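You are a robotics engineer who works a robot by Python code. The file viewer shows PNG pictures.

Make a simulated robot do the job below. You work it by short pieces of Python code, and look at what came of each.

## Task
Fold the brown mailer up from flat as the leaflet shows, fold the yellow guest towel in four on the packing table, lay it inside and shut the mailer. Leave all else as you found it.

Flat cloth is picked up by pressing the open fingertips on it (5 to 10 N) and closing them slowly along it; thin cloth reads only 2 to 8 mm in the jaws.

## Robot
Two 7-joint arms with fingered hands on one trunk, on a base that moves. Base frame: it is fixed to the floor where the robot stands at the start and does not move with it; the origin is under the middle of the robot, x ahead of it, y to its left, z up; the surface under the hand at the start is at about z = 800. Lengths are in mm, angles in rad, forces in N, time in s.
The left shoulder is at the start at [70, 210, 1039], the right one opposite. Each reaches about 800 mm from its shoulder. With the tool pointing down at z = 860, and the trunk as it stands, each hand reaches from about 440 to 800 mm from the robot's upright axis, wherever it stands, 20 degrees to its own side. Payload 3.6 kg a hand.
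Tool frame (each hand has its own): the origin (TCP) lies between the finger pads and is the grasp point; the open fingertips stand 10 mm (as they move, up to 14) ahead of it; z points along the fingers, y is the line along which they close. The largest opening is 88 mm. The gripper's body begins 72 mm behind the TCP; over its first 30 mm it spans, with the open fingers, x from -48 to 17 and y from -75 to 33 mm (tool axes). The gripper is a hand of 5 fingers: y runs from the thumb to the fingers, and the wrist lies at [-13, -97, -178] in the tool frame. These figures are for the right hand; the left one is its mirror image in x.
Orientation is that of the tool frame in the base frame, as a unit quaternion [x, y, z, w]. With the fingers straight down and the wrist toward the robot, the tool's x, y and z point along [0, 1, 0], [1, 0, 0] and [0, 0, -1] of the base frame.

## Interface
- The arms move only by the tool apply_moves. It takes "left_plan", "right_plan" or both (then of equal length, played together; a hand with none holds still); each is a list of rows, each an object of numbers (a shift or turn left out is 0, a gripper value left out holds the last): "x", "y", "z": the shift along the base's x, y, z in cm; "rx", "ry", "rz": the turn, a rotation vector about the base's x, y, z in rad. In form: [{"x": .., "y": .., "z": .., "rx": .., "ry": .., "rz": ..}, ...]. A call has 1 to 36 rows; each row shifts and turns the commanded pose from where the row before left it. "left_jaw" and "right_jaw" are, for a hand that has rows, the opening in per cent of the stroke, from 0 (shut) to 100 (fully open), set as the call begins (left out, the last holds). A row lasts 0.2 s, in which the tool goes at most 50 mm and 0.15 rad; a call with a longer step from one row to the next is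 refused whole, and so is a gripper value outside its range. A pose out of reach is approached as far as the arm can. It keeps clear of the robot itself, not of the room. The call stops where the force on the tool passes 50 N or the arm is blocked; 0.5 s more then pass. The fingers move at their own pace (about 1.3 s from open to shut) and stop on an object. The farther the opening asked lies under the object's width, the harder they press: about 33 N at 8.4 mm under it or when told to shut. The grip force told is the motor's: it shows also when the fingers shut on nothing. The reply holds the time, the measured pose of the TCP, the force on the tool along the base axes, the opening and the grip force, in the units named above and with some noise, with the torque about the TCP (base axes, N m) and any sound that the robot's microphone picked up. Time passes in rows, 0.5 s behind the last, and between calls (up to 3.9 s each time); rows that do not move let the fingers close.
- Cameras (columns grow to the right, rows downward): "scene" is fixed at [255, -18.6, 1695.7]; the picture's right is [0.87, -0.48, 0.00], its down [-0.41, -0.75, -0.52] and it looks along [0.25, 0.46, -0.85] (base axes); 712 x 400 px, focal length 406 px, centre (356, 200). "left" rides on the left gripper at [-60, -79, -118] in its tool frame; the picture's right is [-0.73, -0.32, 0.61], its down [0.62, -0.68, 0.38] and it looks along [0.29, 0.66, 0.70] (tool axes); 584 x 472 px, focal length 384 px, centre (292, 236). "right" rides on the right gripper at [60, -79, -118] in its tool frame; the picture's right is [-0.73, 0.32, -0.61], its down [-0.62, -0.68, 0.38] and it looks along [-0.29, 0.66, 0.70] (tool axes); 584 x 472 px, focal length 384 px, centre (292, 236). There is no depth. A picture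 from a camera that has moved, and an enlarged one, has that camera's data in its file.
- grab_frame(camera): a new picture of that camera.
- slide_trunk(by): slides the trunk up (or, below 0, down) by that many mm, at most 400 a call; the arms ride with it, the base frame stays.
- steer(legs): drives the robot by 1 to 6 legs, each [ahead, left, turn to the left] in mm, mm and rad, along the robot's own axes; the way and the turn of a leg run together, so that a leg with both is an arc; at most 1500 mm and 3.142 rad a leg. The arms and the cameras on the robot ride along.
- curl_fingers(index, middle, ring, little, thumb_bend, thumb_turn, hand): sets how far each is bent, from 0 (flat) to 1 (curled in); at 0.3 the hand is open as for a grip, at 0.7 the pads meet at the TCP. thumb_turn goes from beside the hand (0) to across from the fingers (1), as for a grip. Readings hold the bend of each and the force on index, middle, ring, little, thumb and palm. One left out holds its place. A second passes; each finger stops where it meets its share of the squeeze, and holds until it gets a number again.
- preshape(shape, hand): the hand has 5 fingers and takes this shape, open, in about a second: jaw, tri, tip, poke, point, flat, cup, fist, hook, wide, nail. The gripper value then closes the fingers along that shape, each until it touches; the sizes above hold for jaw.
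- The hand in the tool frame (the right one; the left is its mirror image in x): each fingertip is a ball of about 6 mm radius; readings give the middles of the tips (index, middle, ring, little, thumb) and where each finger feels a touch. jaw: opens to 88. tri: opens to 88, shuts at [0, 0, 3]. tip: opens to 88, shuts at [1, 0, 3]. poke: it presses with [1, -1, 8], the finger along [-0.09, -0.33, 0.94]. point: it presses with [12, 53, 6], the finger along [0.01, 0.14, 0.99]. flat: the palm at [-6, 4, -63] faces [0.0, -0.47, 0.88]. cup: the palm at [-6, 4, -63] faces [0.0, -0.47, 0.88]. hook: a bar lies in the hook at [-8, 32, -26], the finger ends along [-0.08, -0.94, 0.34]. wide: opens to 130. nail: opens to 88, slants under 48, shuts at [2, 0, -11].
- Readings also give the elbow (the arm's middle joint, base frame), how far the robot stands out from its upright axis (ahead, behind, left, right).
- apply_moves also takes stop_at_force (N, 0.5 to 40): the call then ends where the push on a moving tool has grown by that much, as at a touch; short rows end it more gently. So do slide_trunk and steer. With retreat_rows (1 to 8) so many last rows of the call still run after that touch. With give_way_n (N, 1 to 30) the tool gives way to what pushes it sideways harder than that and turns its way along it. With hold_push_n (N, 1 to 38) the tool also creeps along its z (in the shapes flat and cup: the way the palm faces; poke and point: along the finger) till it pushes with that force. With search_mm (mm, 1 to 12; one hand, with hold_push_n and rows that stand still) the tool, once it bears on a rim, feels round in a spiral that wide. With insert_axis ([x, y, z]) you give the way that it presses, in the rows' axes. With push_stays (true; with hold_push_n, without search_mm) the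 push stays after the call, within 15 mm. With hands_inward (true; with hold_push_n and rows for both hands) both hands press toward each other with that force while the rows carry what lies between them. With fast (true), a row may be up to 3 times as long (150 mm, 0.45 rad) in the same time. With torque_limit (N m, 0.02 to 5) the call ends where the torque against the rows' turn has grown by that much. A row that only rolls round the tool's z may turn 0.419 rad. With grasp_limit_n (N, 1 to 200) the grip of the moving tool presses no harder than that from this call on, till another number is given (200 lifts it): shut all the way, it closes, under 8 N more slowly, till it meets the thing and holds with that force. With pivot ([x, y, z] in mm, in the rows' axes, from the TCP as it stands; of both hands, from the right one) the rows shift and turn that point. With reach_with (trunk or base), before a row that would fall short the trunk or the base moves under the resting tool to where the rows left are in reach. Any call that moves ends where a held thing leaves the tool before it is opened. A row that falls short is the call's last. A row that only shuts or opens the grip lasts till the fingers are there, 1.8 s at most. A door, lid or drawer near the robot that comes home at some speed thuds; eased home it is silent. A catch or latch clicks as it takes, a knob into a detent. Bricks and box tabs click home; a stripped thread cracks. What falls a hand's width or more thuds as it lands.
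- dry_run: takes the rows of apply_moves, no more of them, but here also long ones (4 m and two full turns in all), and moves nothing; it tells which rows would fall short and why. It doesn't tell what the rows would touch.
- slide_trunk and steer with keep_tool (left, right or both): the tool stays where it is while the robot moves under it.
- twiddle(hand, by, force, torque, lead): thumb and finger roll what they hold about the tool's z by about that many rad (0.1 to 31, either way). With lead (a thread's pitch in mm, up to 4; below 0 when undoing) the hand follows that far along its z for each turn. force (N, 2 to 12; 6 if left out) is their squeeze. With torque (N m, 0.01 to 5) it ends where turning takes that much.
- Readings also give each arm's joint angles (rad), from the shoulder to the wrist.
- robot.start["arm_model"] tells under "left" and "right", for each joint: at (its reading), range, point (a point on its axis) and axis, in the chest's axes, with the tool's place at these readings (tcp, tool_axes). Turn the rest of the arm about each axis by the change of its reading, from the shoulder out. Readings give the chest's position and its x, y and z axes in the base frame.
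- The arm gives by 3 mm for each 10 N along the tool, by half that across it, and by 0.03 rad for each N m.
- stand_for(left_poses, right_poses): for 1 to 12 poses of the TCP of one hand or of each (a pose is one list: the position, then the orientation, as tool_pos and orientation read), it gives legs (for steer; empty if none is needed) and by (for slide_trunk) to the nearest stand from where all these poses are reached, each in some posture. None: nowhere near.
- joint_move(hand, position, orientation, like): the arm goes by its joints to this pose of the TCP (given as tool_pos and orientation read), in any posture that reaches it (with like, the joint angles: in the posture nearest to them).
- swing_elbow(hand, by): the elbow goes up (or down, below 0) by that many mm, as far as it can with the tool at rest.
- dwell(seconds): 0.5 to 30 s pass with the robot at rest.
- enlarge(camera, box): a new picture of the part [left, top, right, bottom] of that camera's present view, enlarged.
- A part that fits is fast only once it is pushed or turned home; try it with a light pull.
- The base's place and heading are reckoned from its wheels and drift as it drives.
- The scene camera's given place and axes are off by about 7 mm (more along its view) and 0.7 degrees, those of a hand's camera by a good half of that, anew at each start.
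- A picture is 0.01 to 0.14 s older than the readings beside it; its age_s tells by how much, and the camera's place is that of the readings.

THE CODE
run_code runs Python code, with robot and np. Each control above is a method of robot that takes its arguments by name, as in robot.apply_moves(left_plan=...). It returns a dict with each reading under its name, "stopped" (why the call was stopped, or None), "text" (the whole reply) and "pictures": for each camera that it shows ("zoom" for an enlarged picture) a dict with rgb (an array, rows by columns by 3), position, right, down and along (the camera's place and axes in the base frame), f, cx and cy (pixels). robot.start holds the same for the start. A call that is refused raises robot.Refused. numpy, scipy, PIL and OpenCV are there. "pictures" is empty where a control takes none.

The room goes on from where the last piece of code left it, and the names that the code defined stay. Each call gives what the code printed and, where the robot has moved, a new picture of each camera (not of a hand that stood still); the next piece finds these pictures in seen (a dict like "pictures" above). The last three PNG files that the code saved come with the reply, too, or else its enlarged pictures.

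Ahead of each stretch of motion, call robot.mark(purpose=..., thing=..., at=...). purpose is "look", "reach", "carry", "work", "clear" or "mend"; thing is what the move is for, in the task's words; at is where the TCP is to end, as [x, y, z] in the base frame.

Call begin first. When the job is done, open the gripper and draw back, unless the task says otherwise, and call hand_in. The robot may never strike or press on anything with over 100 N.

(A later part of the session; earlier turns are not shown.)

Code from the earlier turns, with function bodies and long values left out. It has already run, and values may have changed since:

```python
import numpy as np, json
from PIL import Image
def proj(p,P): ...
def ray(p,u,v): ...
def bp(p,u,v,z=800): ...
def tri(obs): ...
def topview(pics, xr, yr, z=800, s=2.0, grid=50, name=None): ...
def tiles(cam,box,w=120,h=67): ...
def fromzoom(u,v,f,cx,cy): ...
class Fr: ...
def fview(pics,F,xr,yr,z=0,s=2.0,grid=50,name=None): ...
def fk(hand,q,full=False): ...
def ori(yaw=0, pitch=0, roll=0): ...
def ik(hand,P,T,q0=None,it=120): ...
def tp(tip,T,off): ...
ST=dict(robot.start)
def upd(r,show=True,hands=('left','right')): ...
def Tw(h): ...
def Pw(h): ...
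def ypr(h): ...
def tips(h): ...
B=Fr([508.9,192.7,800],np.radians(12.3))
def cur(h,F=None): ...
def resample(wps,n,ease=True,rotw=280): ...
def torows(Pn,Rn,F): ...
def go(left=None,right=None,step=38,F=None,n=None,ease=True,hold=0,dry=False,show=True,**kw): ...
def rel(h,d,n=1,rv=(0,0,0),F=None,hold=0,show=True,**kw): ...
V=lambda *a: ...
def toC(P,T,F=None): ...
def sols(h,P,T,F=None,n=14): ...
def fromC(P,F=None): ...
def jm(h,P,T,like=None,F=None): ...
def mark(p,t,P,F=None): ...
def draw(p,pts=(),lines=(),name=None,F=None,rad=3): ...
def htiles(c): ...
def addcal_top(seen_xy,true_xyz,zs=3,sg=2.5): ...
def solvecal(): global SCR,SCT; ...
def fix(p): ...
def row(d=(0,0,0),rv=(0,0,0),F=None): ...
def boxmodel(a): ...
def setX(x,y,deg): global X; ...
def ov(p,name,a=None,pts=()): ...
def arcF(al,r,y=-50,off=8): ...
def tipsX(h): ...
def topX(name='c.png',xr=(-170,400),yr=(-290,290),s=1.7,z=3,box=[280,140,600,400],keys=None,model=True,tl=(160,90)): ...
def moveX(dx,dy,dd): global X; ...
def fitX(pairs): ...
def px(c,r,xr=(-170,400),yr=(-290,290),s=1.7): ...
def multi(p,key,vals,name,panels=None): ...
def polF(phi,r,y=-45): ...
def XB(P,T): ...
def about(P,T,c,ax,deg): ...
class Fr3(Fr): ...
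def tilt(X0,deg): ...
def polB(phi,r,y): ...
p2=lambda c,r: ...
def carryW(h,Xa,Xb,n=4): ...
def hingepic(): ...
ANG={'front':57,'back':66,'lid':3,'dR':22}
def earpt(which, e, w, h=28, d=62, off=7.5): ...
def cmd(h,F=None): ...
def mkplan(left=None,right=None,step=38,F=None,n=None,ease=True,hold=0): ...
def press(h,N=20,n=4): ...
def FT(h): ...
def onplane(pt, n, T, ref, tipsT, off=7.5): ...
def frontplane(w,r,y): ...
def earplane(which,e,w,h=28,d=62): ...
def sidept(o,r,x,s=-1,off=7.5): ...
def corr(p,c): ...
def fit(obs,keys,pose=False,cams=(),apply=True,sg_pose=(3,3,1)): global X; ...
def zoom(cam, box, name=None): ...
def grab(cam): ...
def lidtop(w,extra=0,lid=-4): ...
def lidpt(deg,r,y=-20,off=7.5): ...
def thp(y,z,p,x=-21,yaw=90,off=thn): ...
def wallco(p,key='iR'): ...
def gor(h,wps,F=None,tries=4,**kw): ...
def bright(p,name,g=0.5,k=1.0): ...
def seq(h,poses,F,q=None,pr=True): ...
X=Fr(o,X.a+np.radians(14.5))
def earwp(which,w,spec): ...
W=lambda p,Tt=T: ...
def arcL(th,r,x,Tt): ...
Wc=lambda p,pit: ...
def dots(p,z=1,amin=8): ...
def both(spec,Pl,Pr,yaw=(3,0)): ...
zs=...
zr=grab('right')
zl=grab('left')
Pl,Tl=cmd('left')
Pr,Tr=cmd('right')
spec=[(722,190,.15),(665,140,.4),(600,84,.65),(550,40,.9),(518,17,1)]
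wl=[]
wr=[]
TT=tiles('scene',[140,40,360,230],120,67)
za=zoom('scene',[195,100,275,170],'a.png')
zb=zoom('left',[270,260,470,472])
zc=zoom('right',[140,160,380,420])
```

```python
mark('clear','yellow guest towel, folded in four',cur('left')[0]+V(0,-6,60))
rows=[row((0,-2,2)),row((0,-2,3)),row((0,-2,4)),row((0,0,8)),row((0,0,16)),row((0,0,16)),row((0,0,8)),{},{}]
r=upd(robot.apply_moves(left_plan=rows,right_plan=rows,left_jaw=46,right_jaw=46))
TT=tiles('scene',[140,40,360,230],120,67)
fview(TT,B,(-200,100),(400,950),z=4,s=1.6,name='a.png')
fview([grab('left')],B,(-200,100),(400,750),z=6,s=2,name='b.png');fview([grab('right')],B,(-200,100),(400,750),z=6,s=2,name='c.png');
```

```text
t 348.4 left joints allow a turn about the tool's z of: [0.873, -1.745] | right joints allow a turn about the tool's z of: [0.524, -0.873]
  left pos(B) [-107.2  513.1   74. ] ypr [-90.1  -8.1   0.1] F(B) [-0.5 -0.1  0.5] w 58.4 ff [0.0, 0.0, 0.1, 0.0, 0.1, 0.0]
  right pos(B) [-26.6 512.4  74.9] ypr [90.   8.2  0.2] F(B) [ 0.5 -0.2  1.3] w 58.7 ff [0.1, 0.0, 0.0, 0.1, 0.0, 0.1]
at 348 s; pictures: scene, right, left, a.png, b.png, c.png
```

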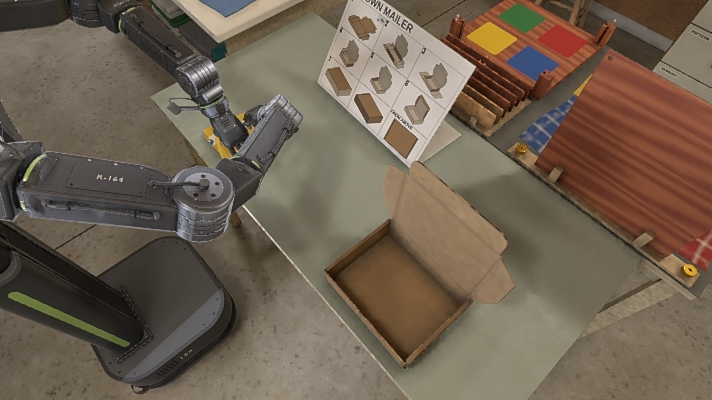

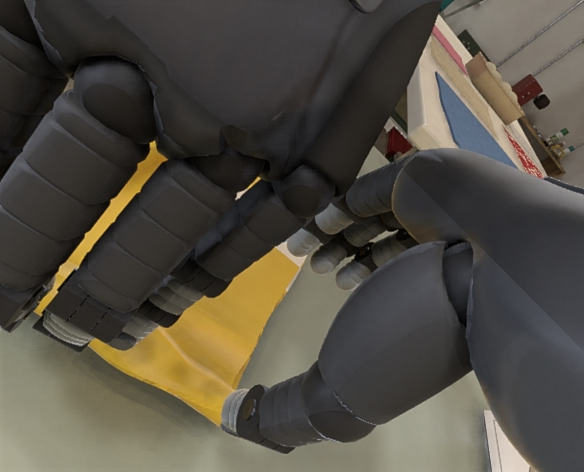

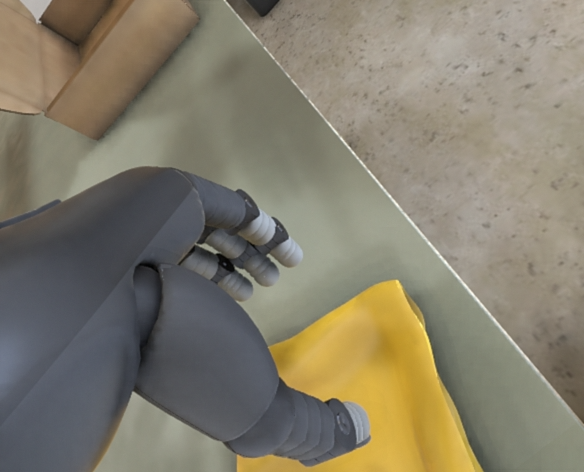

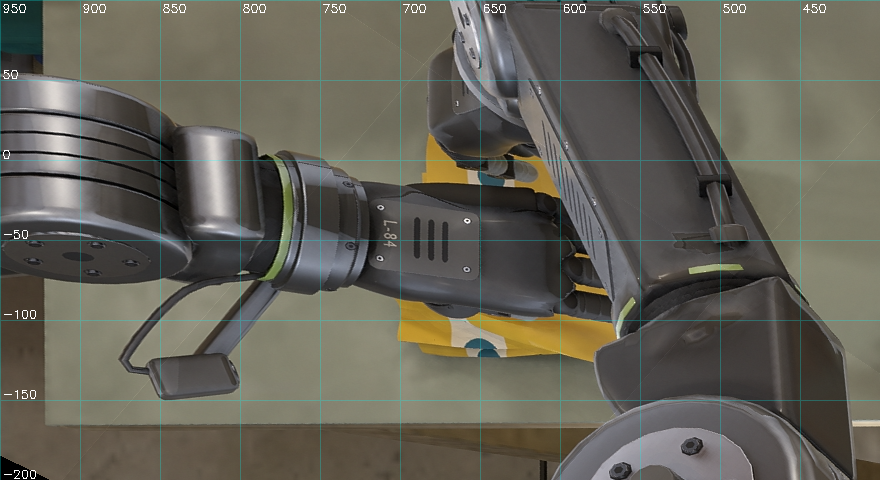

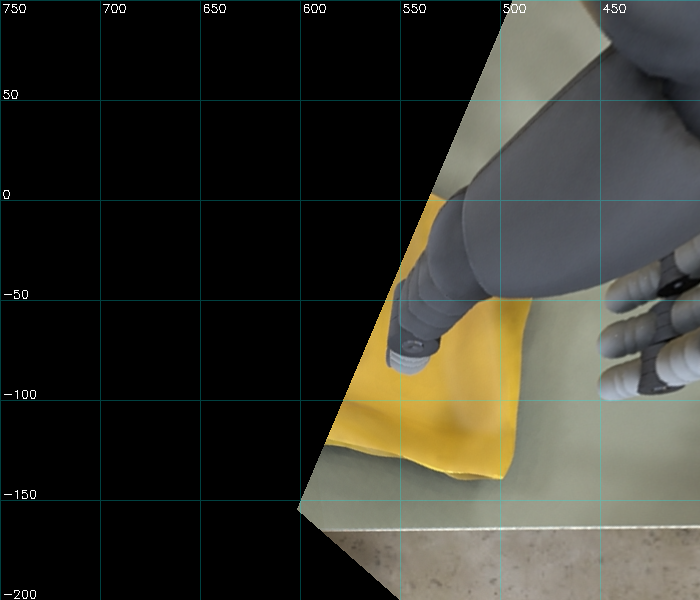

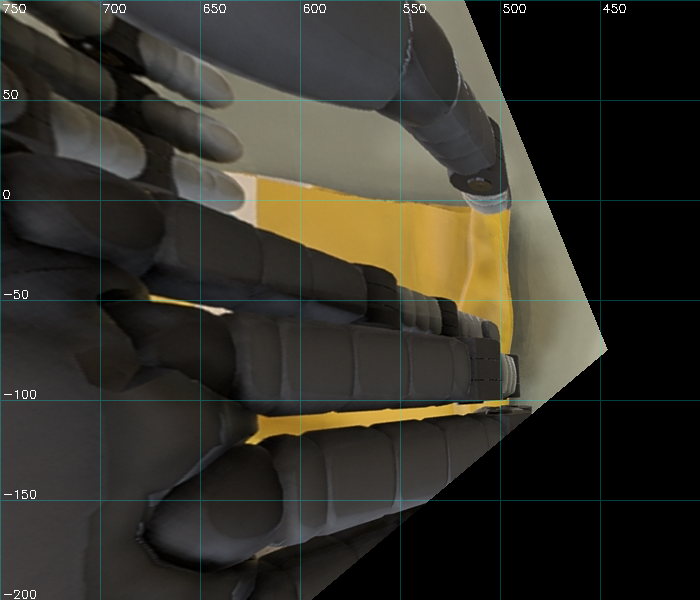

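```python
mark('reach','folded yellow guest towel, crease end',V(-115,524,12))
r=go([(V(-115,524,40),ori(-90,-2)),(V(-115,524,22),ori(-90,0))],[(V(-31,525,40),ori(90,2)),(V(-31,525,22),ori(90,0))],step=16,left_jaw=39,right_jaw=39)
r=upd(robot.apply_moves(left_plan=[{}]*5,right_plan=[{}]*5,hold_push_n=9))
print(tips('left'),tips('right'))
zl=grab('left');zr=grab('right');Image.fromarray(np.hstack([zl['rgb'],zr['rgb']])).save('a.png')
r=upd(robot.apply_moves(left_plan=[{}]*10,right_plan=[{}]*10,hold_push_n=9,left_jaw=0,right_jaw=0,grasp_limit_n=7))
```

```text
t 350.0 left joints allow a turn about the tool's z of: [1.047, 0.0] | right joints allow a turn about the tool's z of: [0.524, -0.873]
  left pos(B) [-114.1  523.2   21.2] ypr [-89.9  -0.2   0. ] F(B) [-0.4  0.6 -0.4] w 50.3 ff [0.0, 0.0, 0.0, 0.0, 0.0, 0.0]
  right pos(B) [-28.7 525.9  22.6] ypr [90.1  0.3  0.2] F(B) [ 0.8 -0.1 -0.3] w 50.0 ff [0.0, 0.0, 0.0, 0.0, 0.0, 0.0]
t 351.7 left joints allow a turn about the tool's z of: [1.047, 0.0] | right joints allow a turn about the tool's z of: [0.524, -0.698]
  left pos(B) [-116.5  522.1   12.8] ypr [-89.9  -0.3   0. ] F(B) [ 0.1 -0.2  9.6] w 50.0 ff [0.0, 0.0, 0.0, 0.0, 0.0, 0.0]
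  right pos(B) [-28.9 527.9  13.4] ypr [90.1  0.3 -0.2] F(B) [-1.   0.1 10.8] w 50.5 ff [0.0, 0.0, 0.0, 0.1, 0.0, 0.0]
[[-120.79459986  491.1015422     9.81226057]
 [-107.29267794  489.92376879   10.11384683]
 [ -93.29409249  490.03731182   12.02348383]
 [ -80.80478957  492.70458031   21.24752803]
 [-115.60678273  553.90676124   10.69033519]] [[-34.25764689 557.77852802  11.35798422]
 [-19.75900297 559.40764035  10.80542877]
 [ -6.3684743  560.41467453  13.74645307]
 [  7.40379353 560.27812881  24.3820534 ]
 [-29.44821465 496.08624676  11.31561653]]
t 354.3 left joints allow a turn about the tool's z of: [1.047, 0.0] | right joints allow a turn about the tool's z of: [0.524, -0.698]
  left pos(B) [-116.2  522.6   12.9] ypr [-89.9   0.    0.1] F(B) [-0.8  1.6  9.8] w 9.1 ff [0.0, 0.0, 0.0, 0.0, 0.1, 0.0]
  right pos(B) [-29.5 529.4  12.9] ypr [90.1  0.3 -0.2] F(B) [-0.8  2.4  7.8] w 6.0 ff [0.0, 0.1, 0.1, 0.0, 0.0, 0.0]
at 354 s; pictures: scene, right, left, a.png
```

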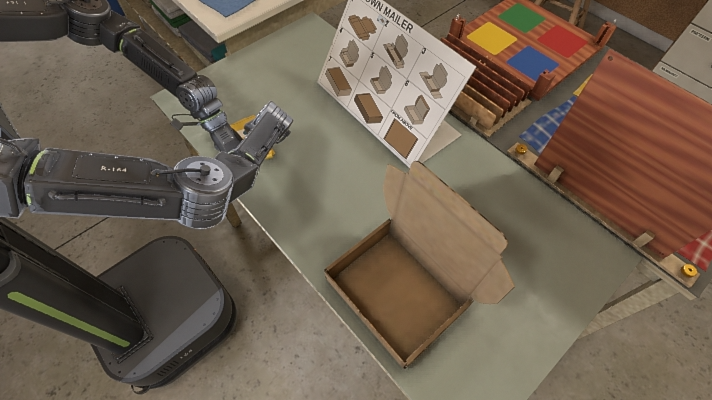

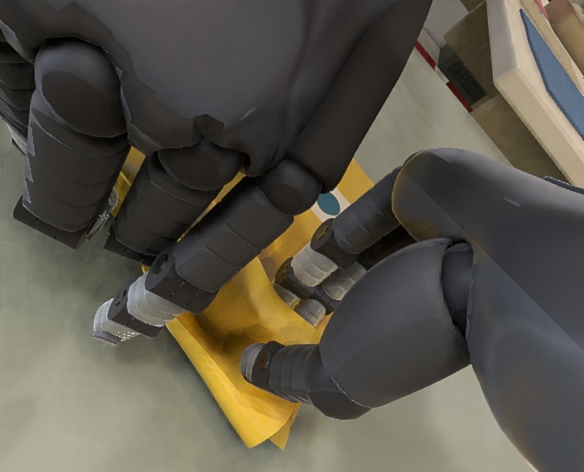

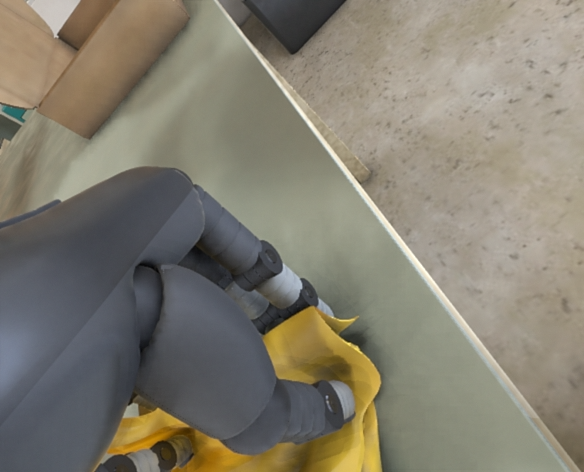

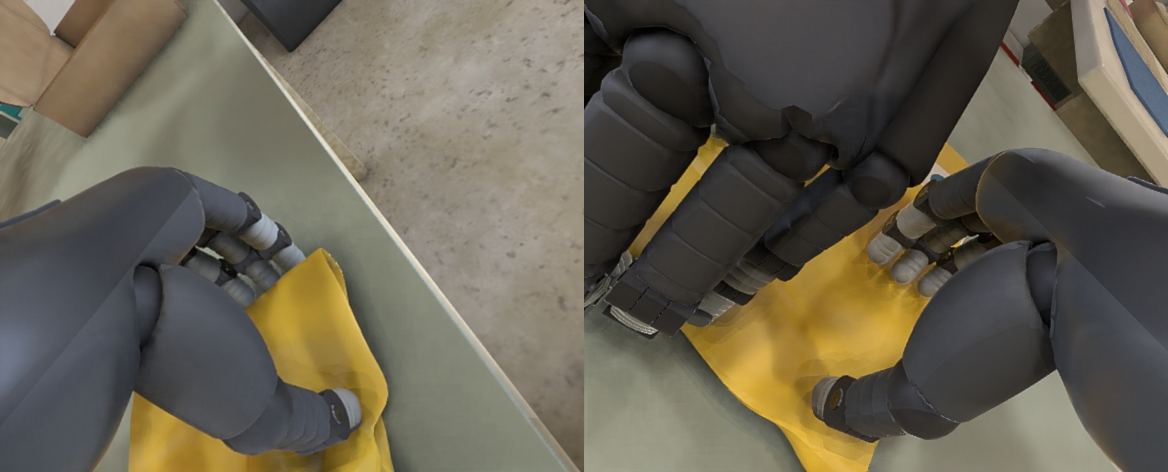

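```python
Pl,Tl=cur('left');Pr,Tr=cur('right')
D=[V(0,6,30),V(8,70,130),V(20,135,195),V(28,275,205)]
wl=[(Pl+d,Tl) for d in D];wr=[(Pr+d,Tr) for d in D]
pl=mkplan(wl,wr,step=26);pl={k:[{},{},{}]+v for k,v in pl.items()}
t=robot.dry_run(**pl)['text'];print(t[:200])
if 'fall short' not in t:
    mark('carry','folded yellow guest towel',wl[-1][0])
    r=upd(robot.apply_moves(**pl,left_jaw=0,right_jaw=0,grasp_limit_n=200))
    zs=zoom('scene',[130,10,330,190],'a.png')
```

```text
every row is in reach
left fingertips at the last pose, as now bent (base frame): [[248.0, 956.0, 1014.0], [262.0, 958.0, 1013.0], [276.0, 960.0, 1015.0], [295.0, 932.0, 1027.0], [250.0, 976.0, 1015.0
t 359.9 left joints allow a turn about the tool's z of: [1.222, -2.967] | right joints allow a turn about the tool's z of: [1.222, -0.349]
  left pos(B) [-86.8 799.3 216.8] ypr [-89.9  -0.5   0. ] F(B) [-0.1 -0.3  0.2] w 0.0 ff [0.0, 0.1, 0.1, 0.1, 0.1, 0.0]
  right pos(B) [-7.000e-01  8.020e+02  2.155e+02] ypr [90.1  0.3  0.2] F(B) [-0.3  0.1 -0.4] w 0.0 ff [0.0, 0.1, 0.1, 0.1, 0.0, 0.0]
at 360 s; pictures: scene, right, left, a.png
```

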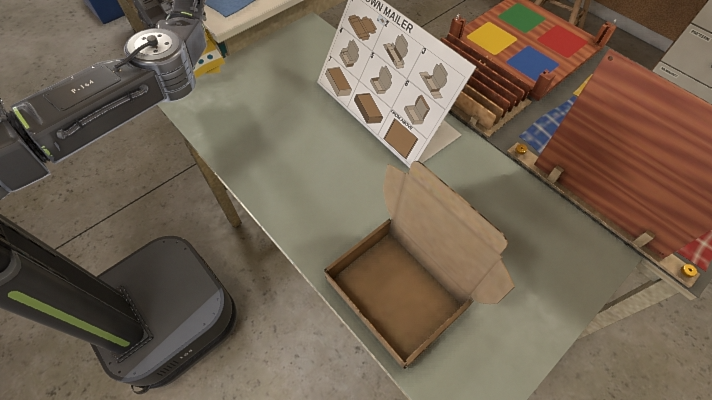

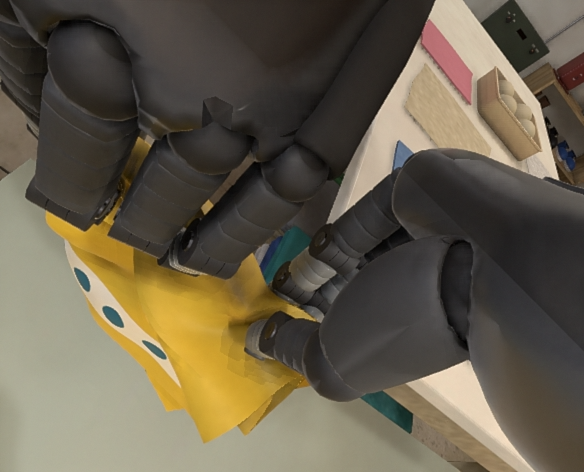

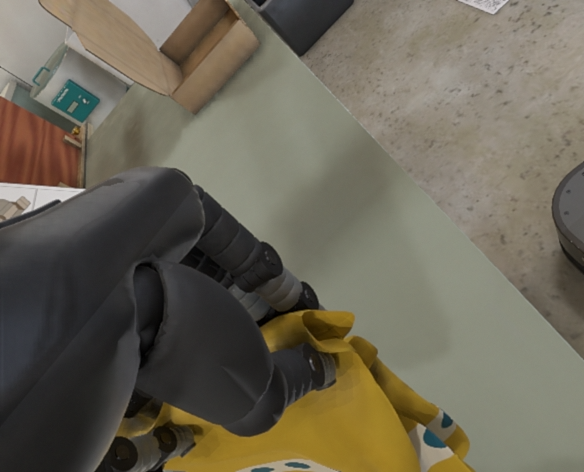

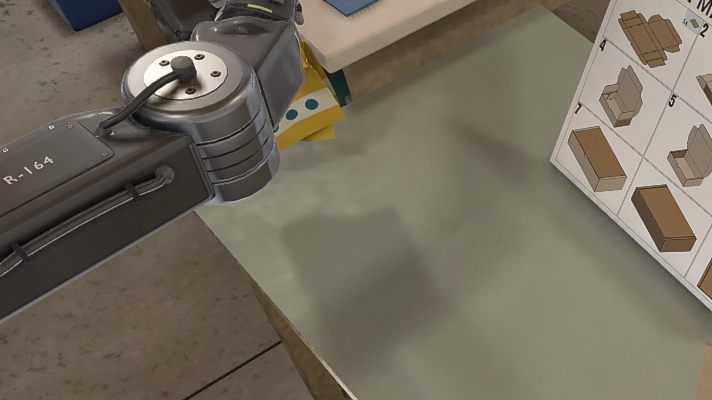

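```python
mark('carry','folded yellow guest towel, to the mailer',cur('left')[0]+V(0,-615,0))
r=upd(robot.steer(legs=[[-4,-615,-0.008]]))
print(ST['robot x, y, heading'],B.l(V(*ST['robot x, y, heading'][:2],800)),np.degrees(ST['robot x, y, heading'][2]-B.a))
zl=grab('left');ov(zl,'a.png');zs=zoom('scene',[260,110,500,380]);draw(zs,list(tips('left'))+list(tips('right')),[],'b.png');
```

```text
t 363.8 
  left pos(B) [-84.6 191.9 215.4] ypr [-90.3  -0.3   0. ] F(B) [ 0.7 -0.7  0.6] w 0.0 ff [0.0, 0.0, 0.0, 0.1, 0.0, 0.1]
  right pos(B) [ -1.2 193.8 215.3] ypr [90.   0.   0.1] F(B) [-0.3 -0.3  0.3] w 0.0 ff [0.1, 0.0, 0.0, 0.0, 0.1, 0.0]
[-37.9, 115.5, 0.217] [-550.69446592   41.05709687    0.        ] 0.13318415433886255
at 364 s; pictures: scene, right, left, a.png, b.png
```

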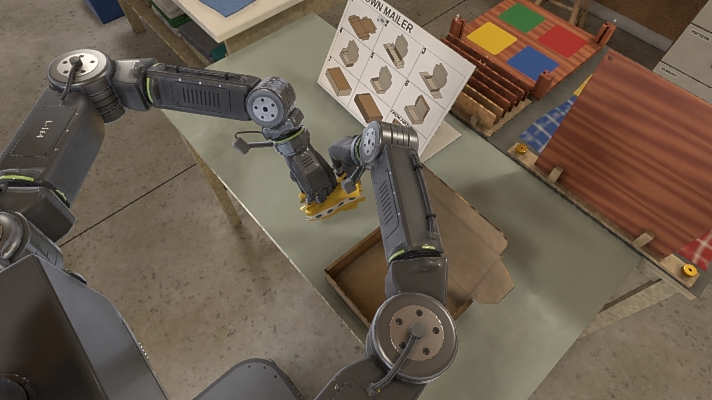

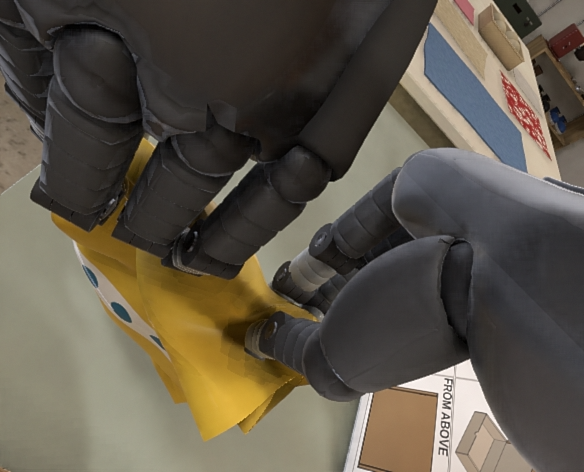

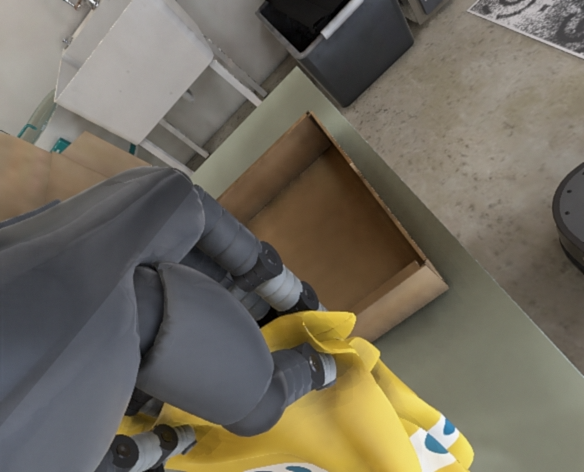

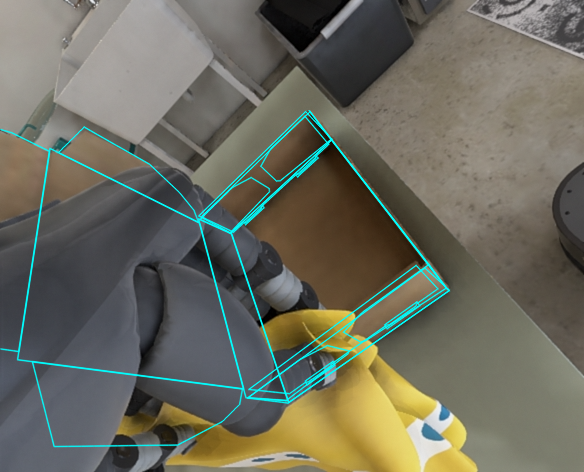

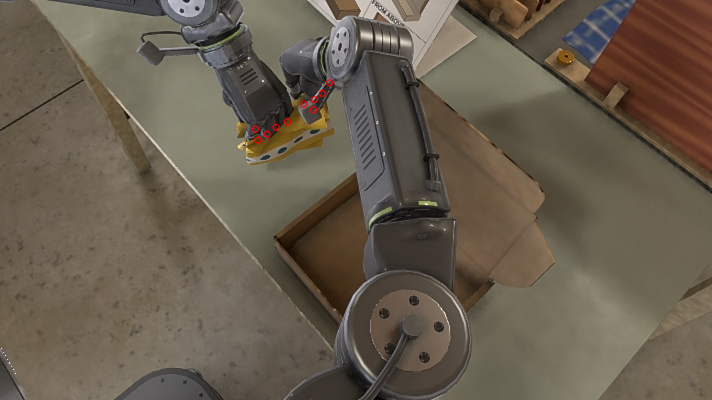

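```python
zs=zoom('scene',[290,165,380,235],'a.png');zr=grab('right')
print(zs['rgb'].shape)
for uv in [(465,447),(446,418),(378,350),(352,315)]:
    print(uv,[np.round(B.l(bp(zl,*uv,800+z))) for z in (50,80,200)])
for uv in [(176,403),(204,440),(245,432)]:
    print(uv,[np.round(B.l(bp(zr,*uv,800+z))) for z in (50,80,200)])
```

```text
(400, 712, 3)
(465, 447) [array([-75., 239.,  50.]), array([-83., 243.,  80.]), array([-114.,  256.,  200.])]
(446, 418) [array([-75., 220.,  50.]), array([-82., 226.,  80.]), array([-113.,  247.,  200.])]
(378, 350) [array([-56., 157.,  50.]), array([-65., 169.,  80.]), array([-104.,  217.,  200.])]
(352, 315) [array([-50., 119.,  50.]), array([-61., 135.,  80.]), array([-101.,  199.,  200.])]
(176, 403) [array([ 27., 191.,  50.]), array([ 17., 183.,  80.]), array([-21., 152., 200.])]
(204, 440) [array([ 58., 179.,  50.]), array([ 46., 173.,  80.]), array([ -6., 147., 200.])]
(245, 432) [array([ 87., 198.,  50.]), array([ 71., 190.,  80.]), array([  7., 156., 200.])]
at 366 s; pictures: a.png
```

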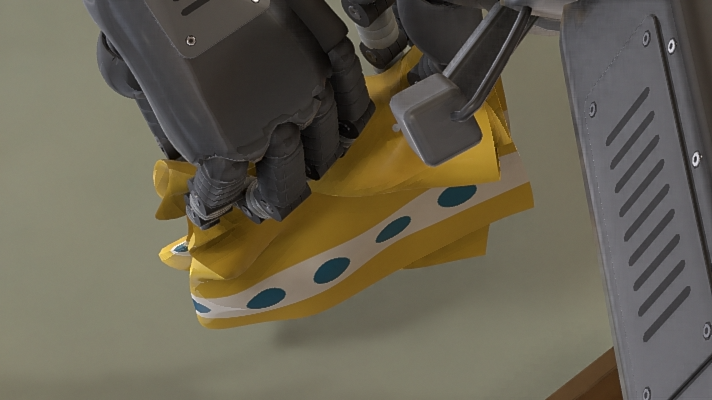

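```python
for a in [[(zl,465,447),(zs,162,257)],[(zr,176,403),(zs,534,208)],[(zr,176,403),(zs,487,255)],[(zr,204,440),(zs,500,180)],[(zr,122,312),(zs,392,229)],[(zr,122,312),(zs,331,270)],[(zr,157,343),(zs,457,196)],[(zr,91,276),(zs,331,270)],[(zr,91,276),(zs,266,298)]]:
    P,e=tri(a);print(np.round(B.l(P)),e)
print([np.round(B.l(bp(zs,200,325,800+z))) for z in (50,80,110)])
```

```text
[-93. 248. 123.] [array([-0.9,  0.5]), array([-1.,  1.])]
[ -1. 155. 170.] [array([14. , 24.2]), array([-29.8,   7.8])]
[ 14. 181.  89.] [array([-0.3, -0.4]), array([ 0.6, -0.1])]
[-17. 141. 227.] [array([2.9, 1.1]), array([-1.6,  2.1])]
[-54. 158. 219.] [array([-3.7,  9.8]), array([-6.9, -4.6])]
[-47. 199. 122.] [array([ 1.4, -4.4]), array([5.3, 3.4])]
[-46. 138. 259.] [array([-5.9, 37.6]), array([-19.1,  -8.2])]
[-68. 175. 185.] [array([-4.2,  6.9]), array([-5.8, -5.3])]
[-71. 210. 113.] [array([ 2.4, -4.3]), array([5.1, 4.6])]
[array([-82., 250.,  50.]), array([-89., 235.,  80.]), array([-97., 221., 110.])]
at 366 s; pictures: none, as the robot has not moved
```

```python
Pl,Tl=cmd('left');Pr,Tr=cmd('right')
spec=[(168,170,.3),(110,135,.7),(50,86,1),(0,46,1),(-36,20,1)]
wl=[(V(Pl[0]+4*k,y,z),ori(-90,0)) for y,z,k in spec];wr=[(V(Pr[0]+4*k,y+1,z),ori(90-3*k,0)) for y,z,k in spec]
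mark('carry','folded yellow guest towel, into the mailer',wl[-1][0])
r=go(wl,wr,step=19)
zs=zoom('scene',[300,190,480,370],'a.png')
```

```text
t 370.7 left joints allow a turn about the tool's z of: [1.047, -0.175] | right joints allow a turn about the tool's z of: [0.349, -0.524]
  left pos(B) [-81.6 -34.9  19.2] ypr [-90.   -0.3  -0.2] F(B) [-0.2  0.4  0.6] w 0.0 ff [0.0, 0.0, 0.1, 0.1, 0.1, 0.0]
  right pos(B) [  2.3 -35.   20.4] ypr [87.   0.4  0.1] F(B) [-0.9  1.1  1.4] w 0.0 ff [0.0, 0.1, 0.0, 0.1, 0.0, 0.0]
at 371 s; pictures: scene, right, left, a.png
```

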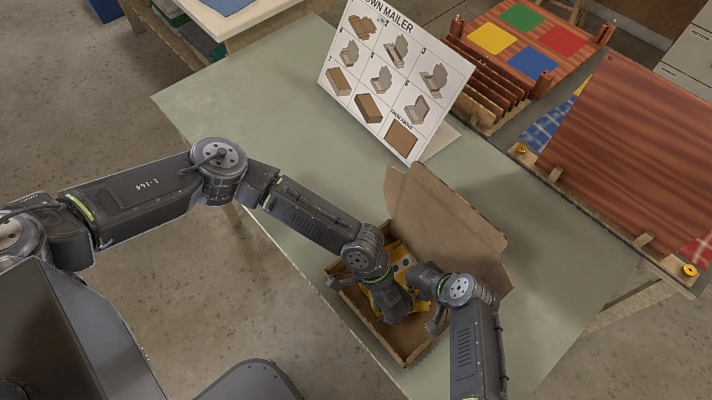

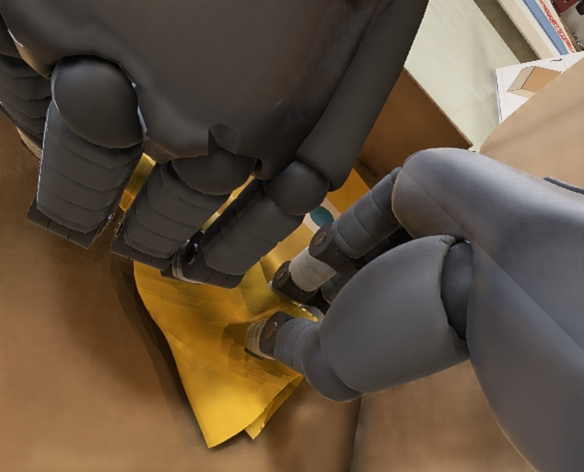

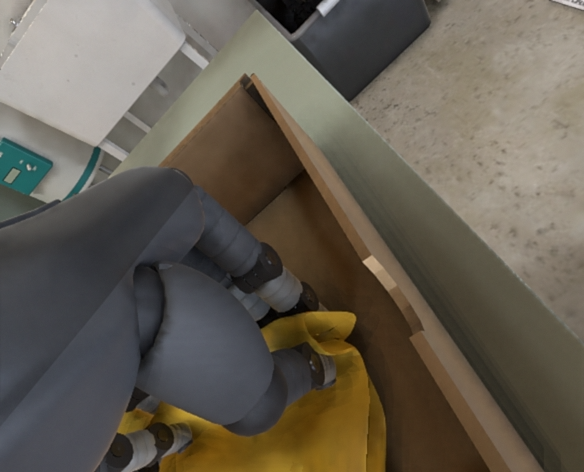

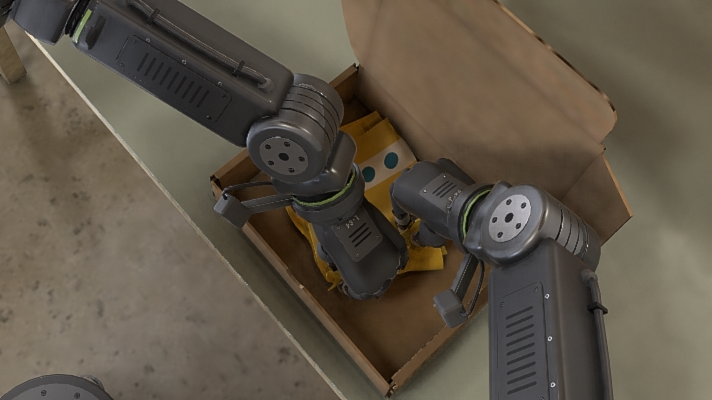

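```python
im=topX('a.png',xr=(-130,130),yr=(-170,170),s=2.8,z=8,box=[320,200,480,370],keys=['base'],tl=(120,67))
zr=grab('right');print('crease far corner',X.l(bp(zr,209,447,820)),X.l(bp(zr,209,447,808)))
```

```text
crease far corner [ 16.21307652 -89.47090745  20.        ] [ 21.77051521 -87.1974345    8.        ]
at 371 s; pictures: a.png
```

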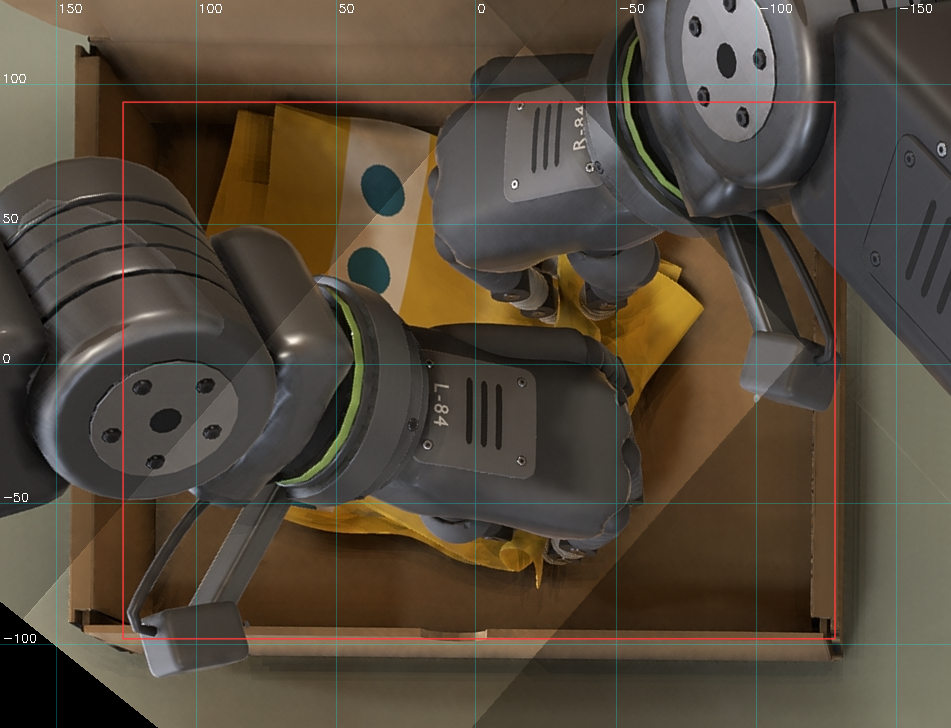

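```python
Pl,Tl=cmd('left');Pr,Tr=cmd('right')
r=go([(Pl+V(-7,-20,0),Tl)],[(Pr+V(-7,-8,0),Tr)],step=8)
mark('clear','folded yellow guest towel, in the mailer',cur('left')[0]+V(0,0,70))
rows=[row((0,-1,2)),row((0,-1,3)),row((0,-1,4)),row((0,0,8)),row((0,0,16)),row((0,0,22)),row((0,0,22)),row((0,0,12))]
r=upd(robot.apply_moves(left_plan=rows,right_plan=rows,left_jaw=30,right_jaw=30))
```

```text
t 371.9 left joints allow a turn about the tool's z of: [0.873, -0.175] | right joints allow a turn about the tool's z of: [0.349, -0.698]
  left pos(B) [-89.1 -54.6  20.5] ypr [-90.   -0.5  -0.1] F(B) [0.1 1.1 0.1] w 0.0 ff [0.0, 0.0, 0.0, 0.1, 0.1, 0.0]
  right pos(B) [ -2.9 -42.7  20.8] ypr [87.   0.4  0.1] F(B) [ 0.2 -0.4  2.1] w 0.0 ff [0.0, 0.0, 0.0, 0.0, 0.1, 0.0]
t 374.2 left joints allow a turn about the tool's z of: [1.047, -2.443] | right joints allow a turn about the tool's z of: [1.222, -0.698]
  left pos(B) [-86.6 -58.5 109.1] ypr [-89.9  -0.2  -0.1] F(B) [-0.6  0.4  0.3] w 39.4 ff [0.0, 0.0, 0.0, 0.0, 0.2, 0.0]
  right pos(B) [ -2.3 -47.5 110. ] ypr [86.9  0.4  0.1] F(B) [-1.   0.1  0.7] w 38.8 ff [0.0, 0.0, 0.1, 0.0, 0.0, 0.0]
at 374 s; pictures: scene, right, left
```

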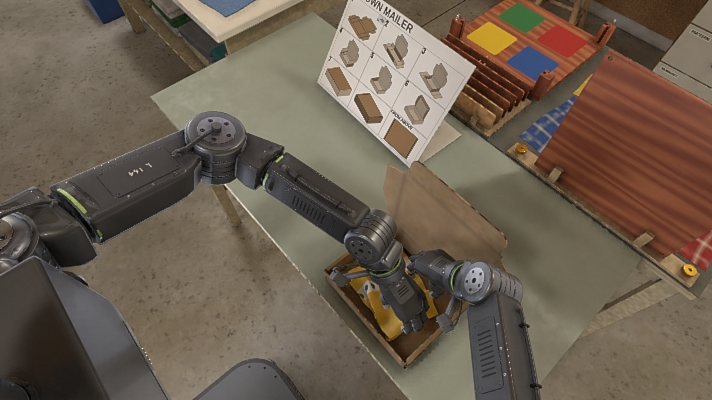

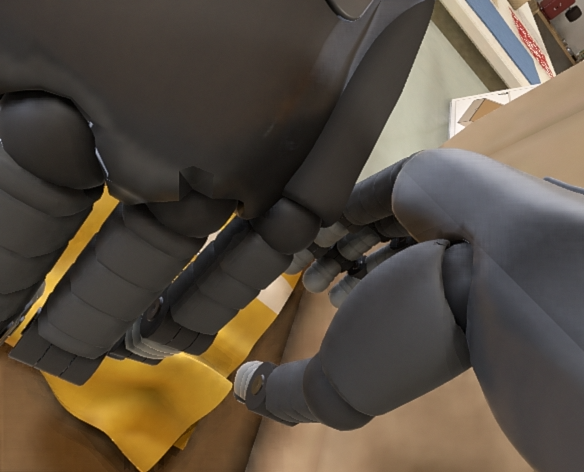

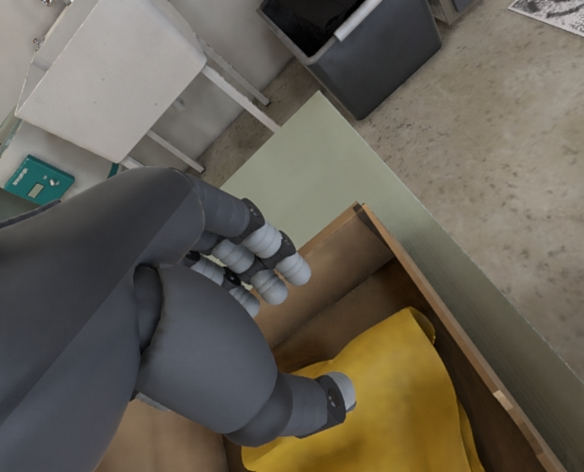

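```python
tb=V(0,-24,3.5)
def flapwp(s,pts,xc=104,z=185,yaw=0,rho=68):
    T=ori(s*yaw,0,-s*rho);return [(tp(V(xc+dx,s*(117.5+dy),z),T,tb),T) for dx,dy in pts],T
FP=[(22,80),(20,36),(7.5,35),(-11,34),(-25,23),(-30,10),(-31,-7),(-31,-22),(-17,-33)]
for yaw in (0,10):
    w,T=flapwp(1,FP,yaw=yaw)
    print('left yaw',yaw);seq('left',[(V(-60,90,150),ori(-75,0,-10)),(V(20,215,185),ori(-35,0,-40))]+w[:2]+w[4:5]+w[-2:],X)
print('A right');seq('right',[(V(36,15,60),ori(90,0)),(V(36,15,0),ori(90,1))],X)
print('A left');seq('left',[(V(36,-30,60),ori(-90,0)),(V(36,-30,0),ori(-90,1))],X)
w,T=flapwp(-1,FP);print('right');seq('right',[(V(-20,-120,130),ori(75,0,10)),(V(20,-215,185),ori(35,0,40))]+w[:2]+w[4:5]+w[-2:],X)
```

```text
left yaw 0
   [-60.  90. 150.] [ 1.24  0.72 -1.46  1.76  1.69 -0.94 -0.35] 0.0 0.47 elb [-242.  431.  349.]
   [ 20. 215. 185.] [ 1.    0.87 -1.04  1.4   1.99 -1.05 -0.16] 0.0 0.36 elb [-290.  470.  322.]
   [150. 201. 186.] [ 0.77  0.46 -0.43  1.    1.73 -0.89  0.12] 0.0 0.52 elb [-265.  376.  244.]
   [148. 157. 186.] [ 0.76  0.41 -0.48  1.08  1.65 -0.81  0.22] 0.0 0.6 elb [-265.  363.  236.]
   [103. 144. 186.] [ 0.61  0.51 -0.5   1.37  1.57 -0.73  0.41] 0.0 0.68 elb [-302.  389.  216.]
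   [ 97.  99. 186.] [ 0.62  0.46 -0.57  1.42  1.44 -0.66  0.55] 0.0 0.75 elb [-297.  375.  212.]
   [111.  88. 186.] [ 0.66  0.42 -0.59  1.35  1.44 -0.66  0.52] 0.0 0.75 elb [-285.  362.  215.]
left yaw 10
   [-60.  90. 150.] [ 1.24  0.72 -1.46  1.76  1.69 -0.94 -0.35] 0.0 0.47 elb [-242.  431.  349.]
   [ 20. 215. 185.] [ 1.    0.87 -1.04  1.4   1.99 -1.05 -0.16] 0.0 0.36 elb [-290.  470.  322.]
   [149. 205. 186.] [ 0.67  0.52 -0.46  1.22  1.57 -0.67  0.4 ] 0.0 0.75 elb [-292.  394.  229.]
   [147. 161. 186.] [ 0.67  0.48 -0.53  1.28  1.44 -0.6   0.55] 0.0 0.81 elb [-288.  382.  224.]
   [102. 148. 186.] [ 0.55  0.58 -0.56  1.53  1.27 -0.54  0.79] 0.0 0.87 elb [-320.  406.  214.]
   [ 96. 103. 186.] [ 0.56  0.5  -0.6   1.57  1.05 -0.54  0.98] 0.0 0.88 elb [-314.  386.  204.]
   [110.  92. 186.] [ 0.6   0.46 -0.63  1.5   1.06 -0.53  0.96] 0.0 0.86 elb [-301.  373.  207.]
A right
   [36. 15. 60.] [ 1.11  0.35 -1.38  1.08  1.74 -1.01 -1.06] 0.0 0.4 elb [-209. -248.  299.]
   [36. 15.  0.] [ 0.99  0.26 -1.28  0.87  1.7  -1.   -1.24] 0.0 0.42 elb [-220. -220.  266.]
A left
   [ 36. -30.  60.] [ 1.12  0.08 -1.37  0.87  1.67 -0.99 -1.  ] 0.0 0.42 elb [-200.  250.  299.]
   [ 36. -30.   0.] [ 1.02 -0.04 -1.25  0.59  1.64 -0.97 -1.24] 0.0 0.36 elb [-215.  212.  273.]
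right
   [ -20. -120.  130.] [ 1.19  0.86 -1.4   1.54  1.89 -1.05 -0.76] 0.0 0.37 elb [-271. -383.  347.]
   [  20. -215.  185.] [ 1.02  0.96 -1.04  1.25  2.13 -1.18 -0.35] 0.0 0.24 elb [-304. -406.  334.]
   [ 150. -201.  186.] [ 0.84  0.53 -0.37  0.79  1.84 -1.04 -0.05] 0.0 0.37 elb [-260. -314.  265.]
   [ 148. -157.  186.] [ 0.78  0.5  -0.4   0.95  1.78 -0.95  0.06] 0.0 0.46 elb [-267. -306.  249.]
   [ 103. -144.  186.] [ 0.59  0.6  -0.38  1.28  1.74 -0.86  0.23] 0.0 0.55 elb [-311. -333.  225.]
   [ 97. -99. 186.] [ 0.58  0.57 -0.44  1.38  1.64 -0.77  0.35] 0.0 0.64 elb [-312. -323.  217.]
   [111. -88. 186.] [ 0.62  0.52 -0.46  1.31  1.62 -0.78  0.34] 0.0 0.64 elb [-299. -310.  219.]
at 374 s; pictures: none, as the robot has not moved
```

```python
w,TB=flapwp(1,FP)
Pl,Tl=cmd('left',X);Pr,Tr=cmd('right',X)
wl=[(V(-62,20,135),ori(-86,0,-2)),(V(-50,120,160),ori(-70,0,-14)),(V(30,215,185),ori(-32,0,-42)),w[0]]
wr=[(Pr+V(0,0,0.1),Tr),(V(30,10,95),ori(90,0))]
pl=mkplan(left=wl,F=X,step=40);n=len(pl['left_plan'])
pr=mkplan(right=wr[1:],F=X,n=6)['right_plan'];pl['right_plan']=[{}]*(n-6)+pr
t=robot.dry_run(**pl)['text'];print(n,t[:60])
mark('reach','left dust flap of the mailer',w[0][0],X)
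if 'fall short' not in t:
    r=upd(robot.apply_moves(**pl,left_jaw=28,right_jaw=100))
    im=topX('a.png',xr=(-130,130),yr=(-170,170),s=2.8,z=8,box=[320,200,480,370],keys=['base'],tl=(120,67))
    zs=zoom('scene',[300,110,540,380]);ov(zs,'b.png');zl=grab('left');ov(zl,'c.png')
```

```text
17 every row is in reach
left fingertips at the last pose, as n
t 379.0 left joints allow a turn about the tool's z of: [0.524, -1.396] | right joints allow a turn about the tool's z of: [0.524, -0.698]
  left pos(B) [123.2 203.8 188.1] ypr [ -0.2   0.1 -67.6] F(B) [ 0.1  0.1 -0.4] w 36.6 ff [0.0, 0.0, 0.0, 0.1, 0.0, 0.0]
  right pos(B) [ 4.3 14.6 94. ] ypr [90.1 -0.4  0.3] F(B) [ 0.1 -0.   0.4] w 129.5 ff [0.0, 0.0, 0.1, 0.1, 0.0, 0.0]
at 379 s; pictures: scene, right, left, a.png, b.png, c.png
```

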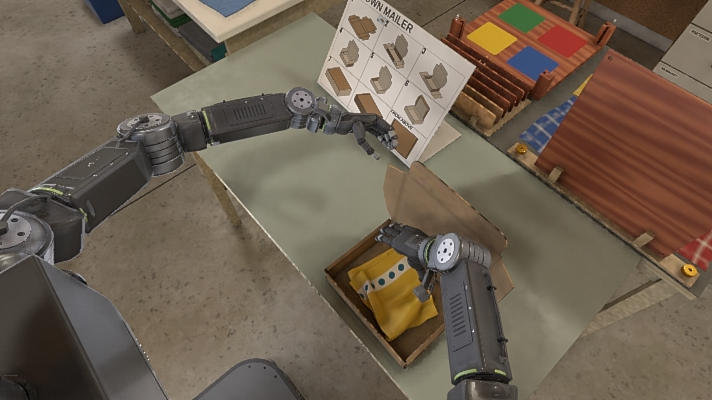

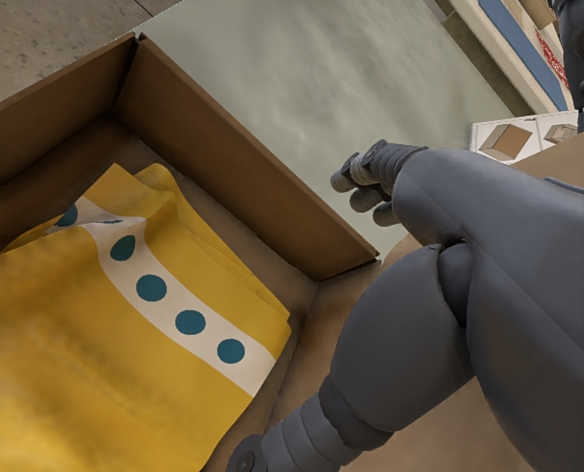

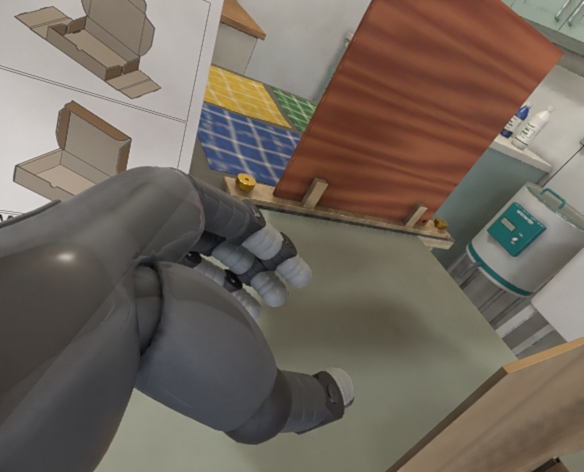

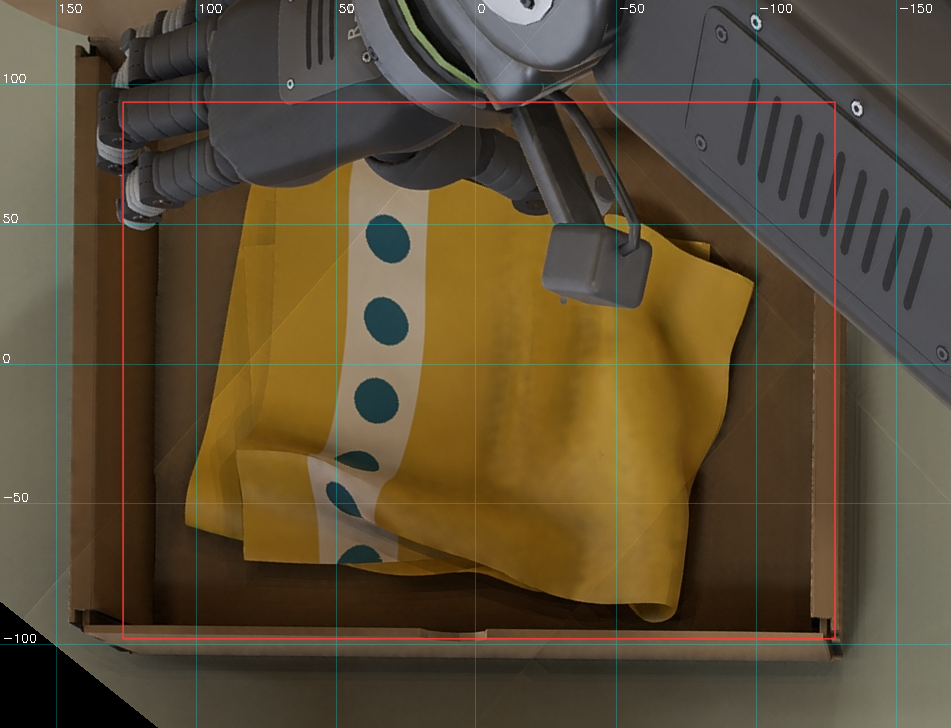

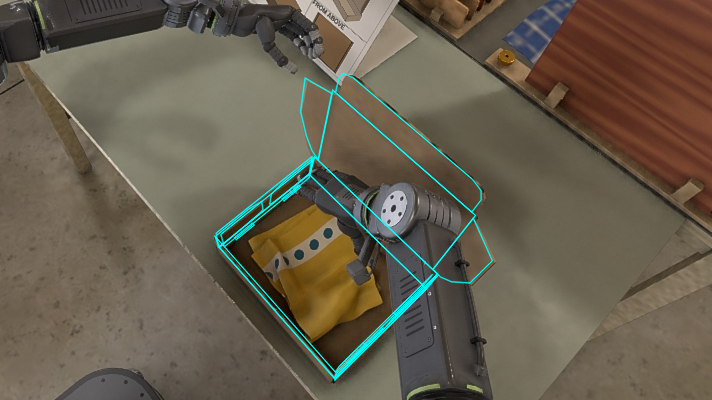

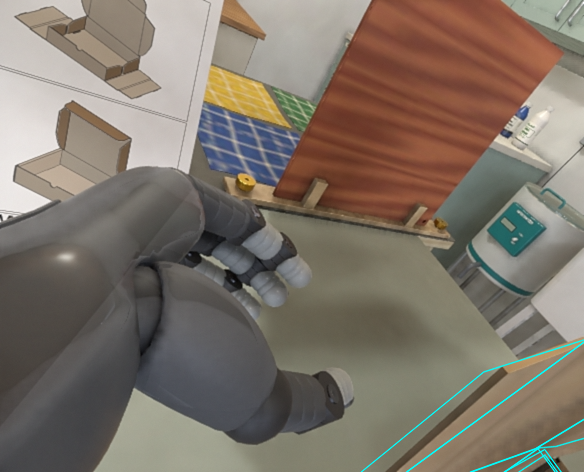

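```python
zz=zoom('scene',[370,145,450,205],'a.png')
obs=[(zl,None,(506,368),'dL',4),(zs,None,(305,79),'dL',4),(zs,None,(493,262),'dR',4),(zs,None,(334,91),'lid',2),(zs,None,(476,219),'lid',1)]
ANG.update(dL=0,dR=10,back=86,lid=1)
fit(obs,['lid','dR'])
print(boxmodel(ANG)['dL'][[3,4]])
mark('reach','floor of the mailer, to hold it and back the lid',V(35,15,0),X)
r=go(right=[(V(28,15,60),ori(88,0.9)),(V(28,15,12),ori(87,0.9))],F=X,step=24)
r=upd(robot.apply_moves(right_plan=[{}]*4,hold_push_n=6),hands=['right'])
r=upd(robot.apply_moves(right_plan=[row((7/3,0,0),(0,0,np.radians(2)),F=X)]*3+[{}],hold_push_n=6),hands=['right'])
press('right',22)
im=topX('a.png',xr=(-130,130),yr=(-170,170),s=2.4,z=8,box=[320,200,480,370],keys=['base'],tl=(120,67))
zs=zoom('scene',[300,110,540,380]);ov(zs,'b.png');zl=grab('left');ov(zl,'c.png')
```

```text
{'lid': 3.3, 'dR': 17.3} pose [0. 0. 0.] 0.0 {}
res [5.6 1.  1.1 3.  3.3]
[[101.13064493 167.         142.75081624]
 [102.17417317 167.         224.74417602]]
t 380.5 right joints allow a turn about the tool's z of: [0.349, -0.524]
  right pos(B) [-0.  16.7 12.2] ypr [87.2  0.9  0. ] F(B) [-0.4  0.7  0.6] w 129.5 ff [0.0, 0.1, 0.0, 0.1, 0.0, 0.1]
t 381.8 right joints allow a turn about the tool's z of: [0.349, -0.524]
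  right pos(B) [ 0.4 17.2  3.3] ypr [87.2  0.8 -0.1] F(B) [-0.3  0.6  1.6] w 129.7 ff [0.1, 0.0, 0.1, 0.0, 0.0, 0.0]
t 383.2 right joints allow a turn about the tool's z of: [0.524, -0.349]
  right pos(B) [ 8.2 16.5  0.9] ypr [93.   0.6 -0.5] F(B) [-2.4  0.9  5. ] w 129.7 ff [0.0, 0.0, 0.0, 0.0, 0.1, 0.0]
t 384.3 right joints allow a turn about the tool's z of: [0.524, -0.175]
  right pos(B) [ 8.7 18.3 -2.3] ypr [93.  -0.7 -0.8] F(B) [-1.9  0.  19.2] w 129.7 ff [0.1, 1.2, 0.0, 0.0, 0.0, 0.1]
at 384 s; pictures: scene, right, a.png, b.png, c.png
```

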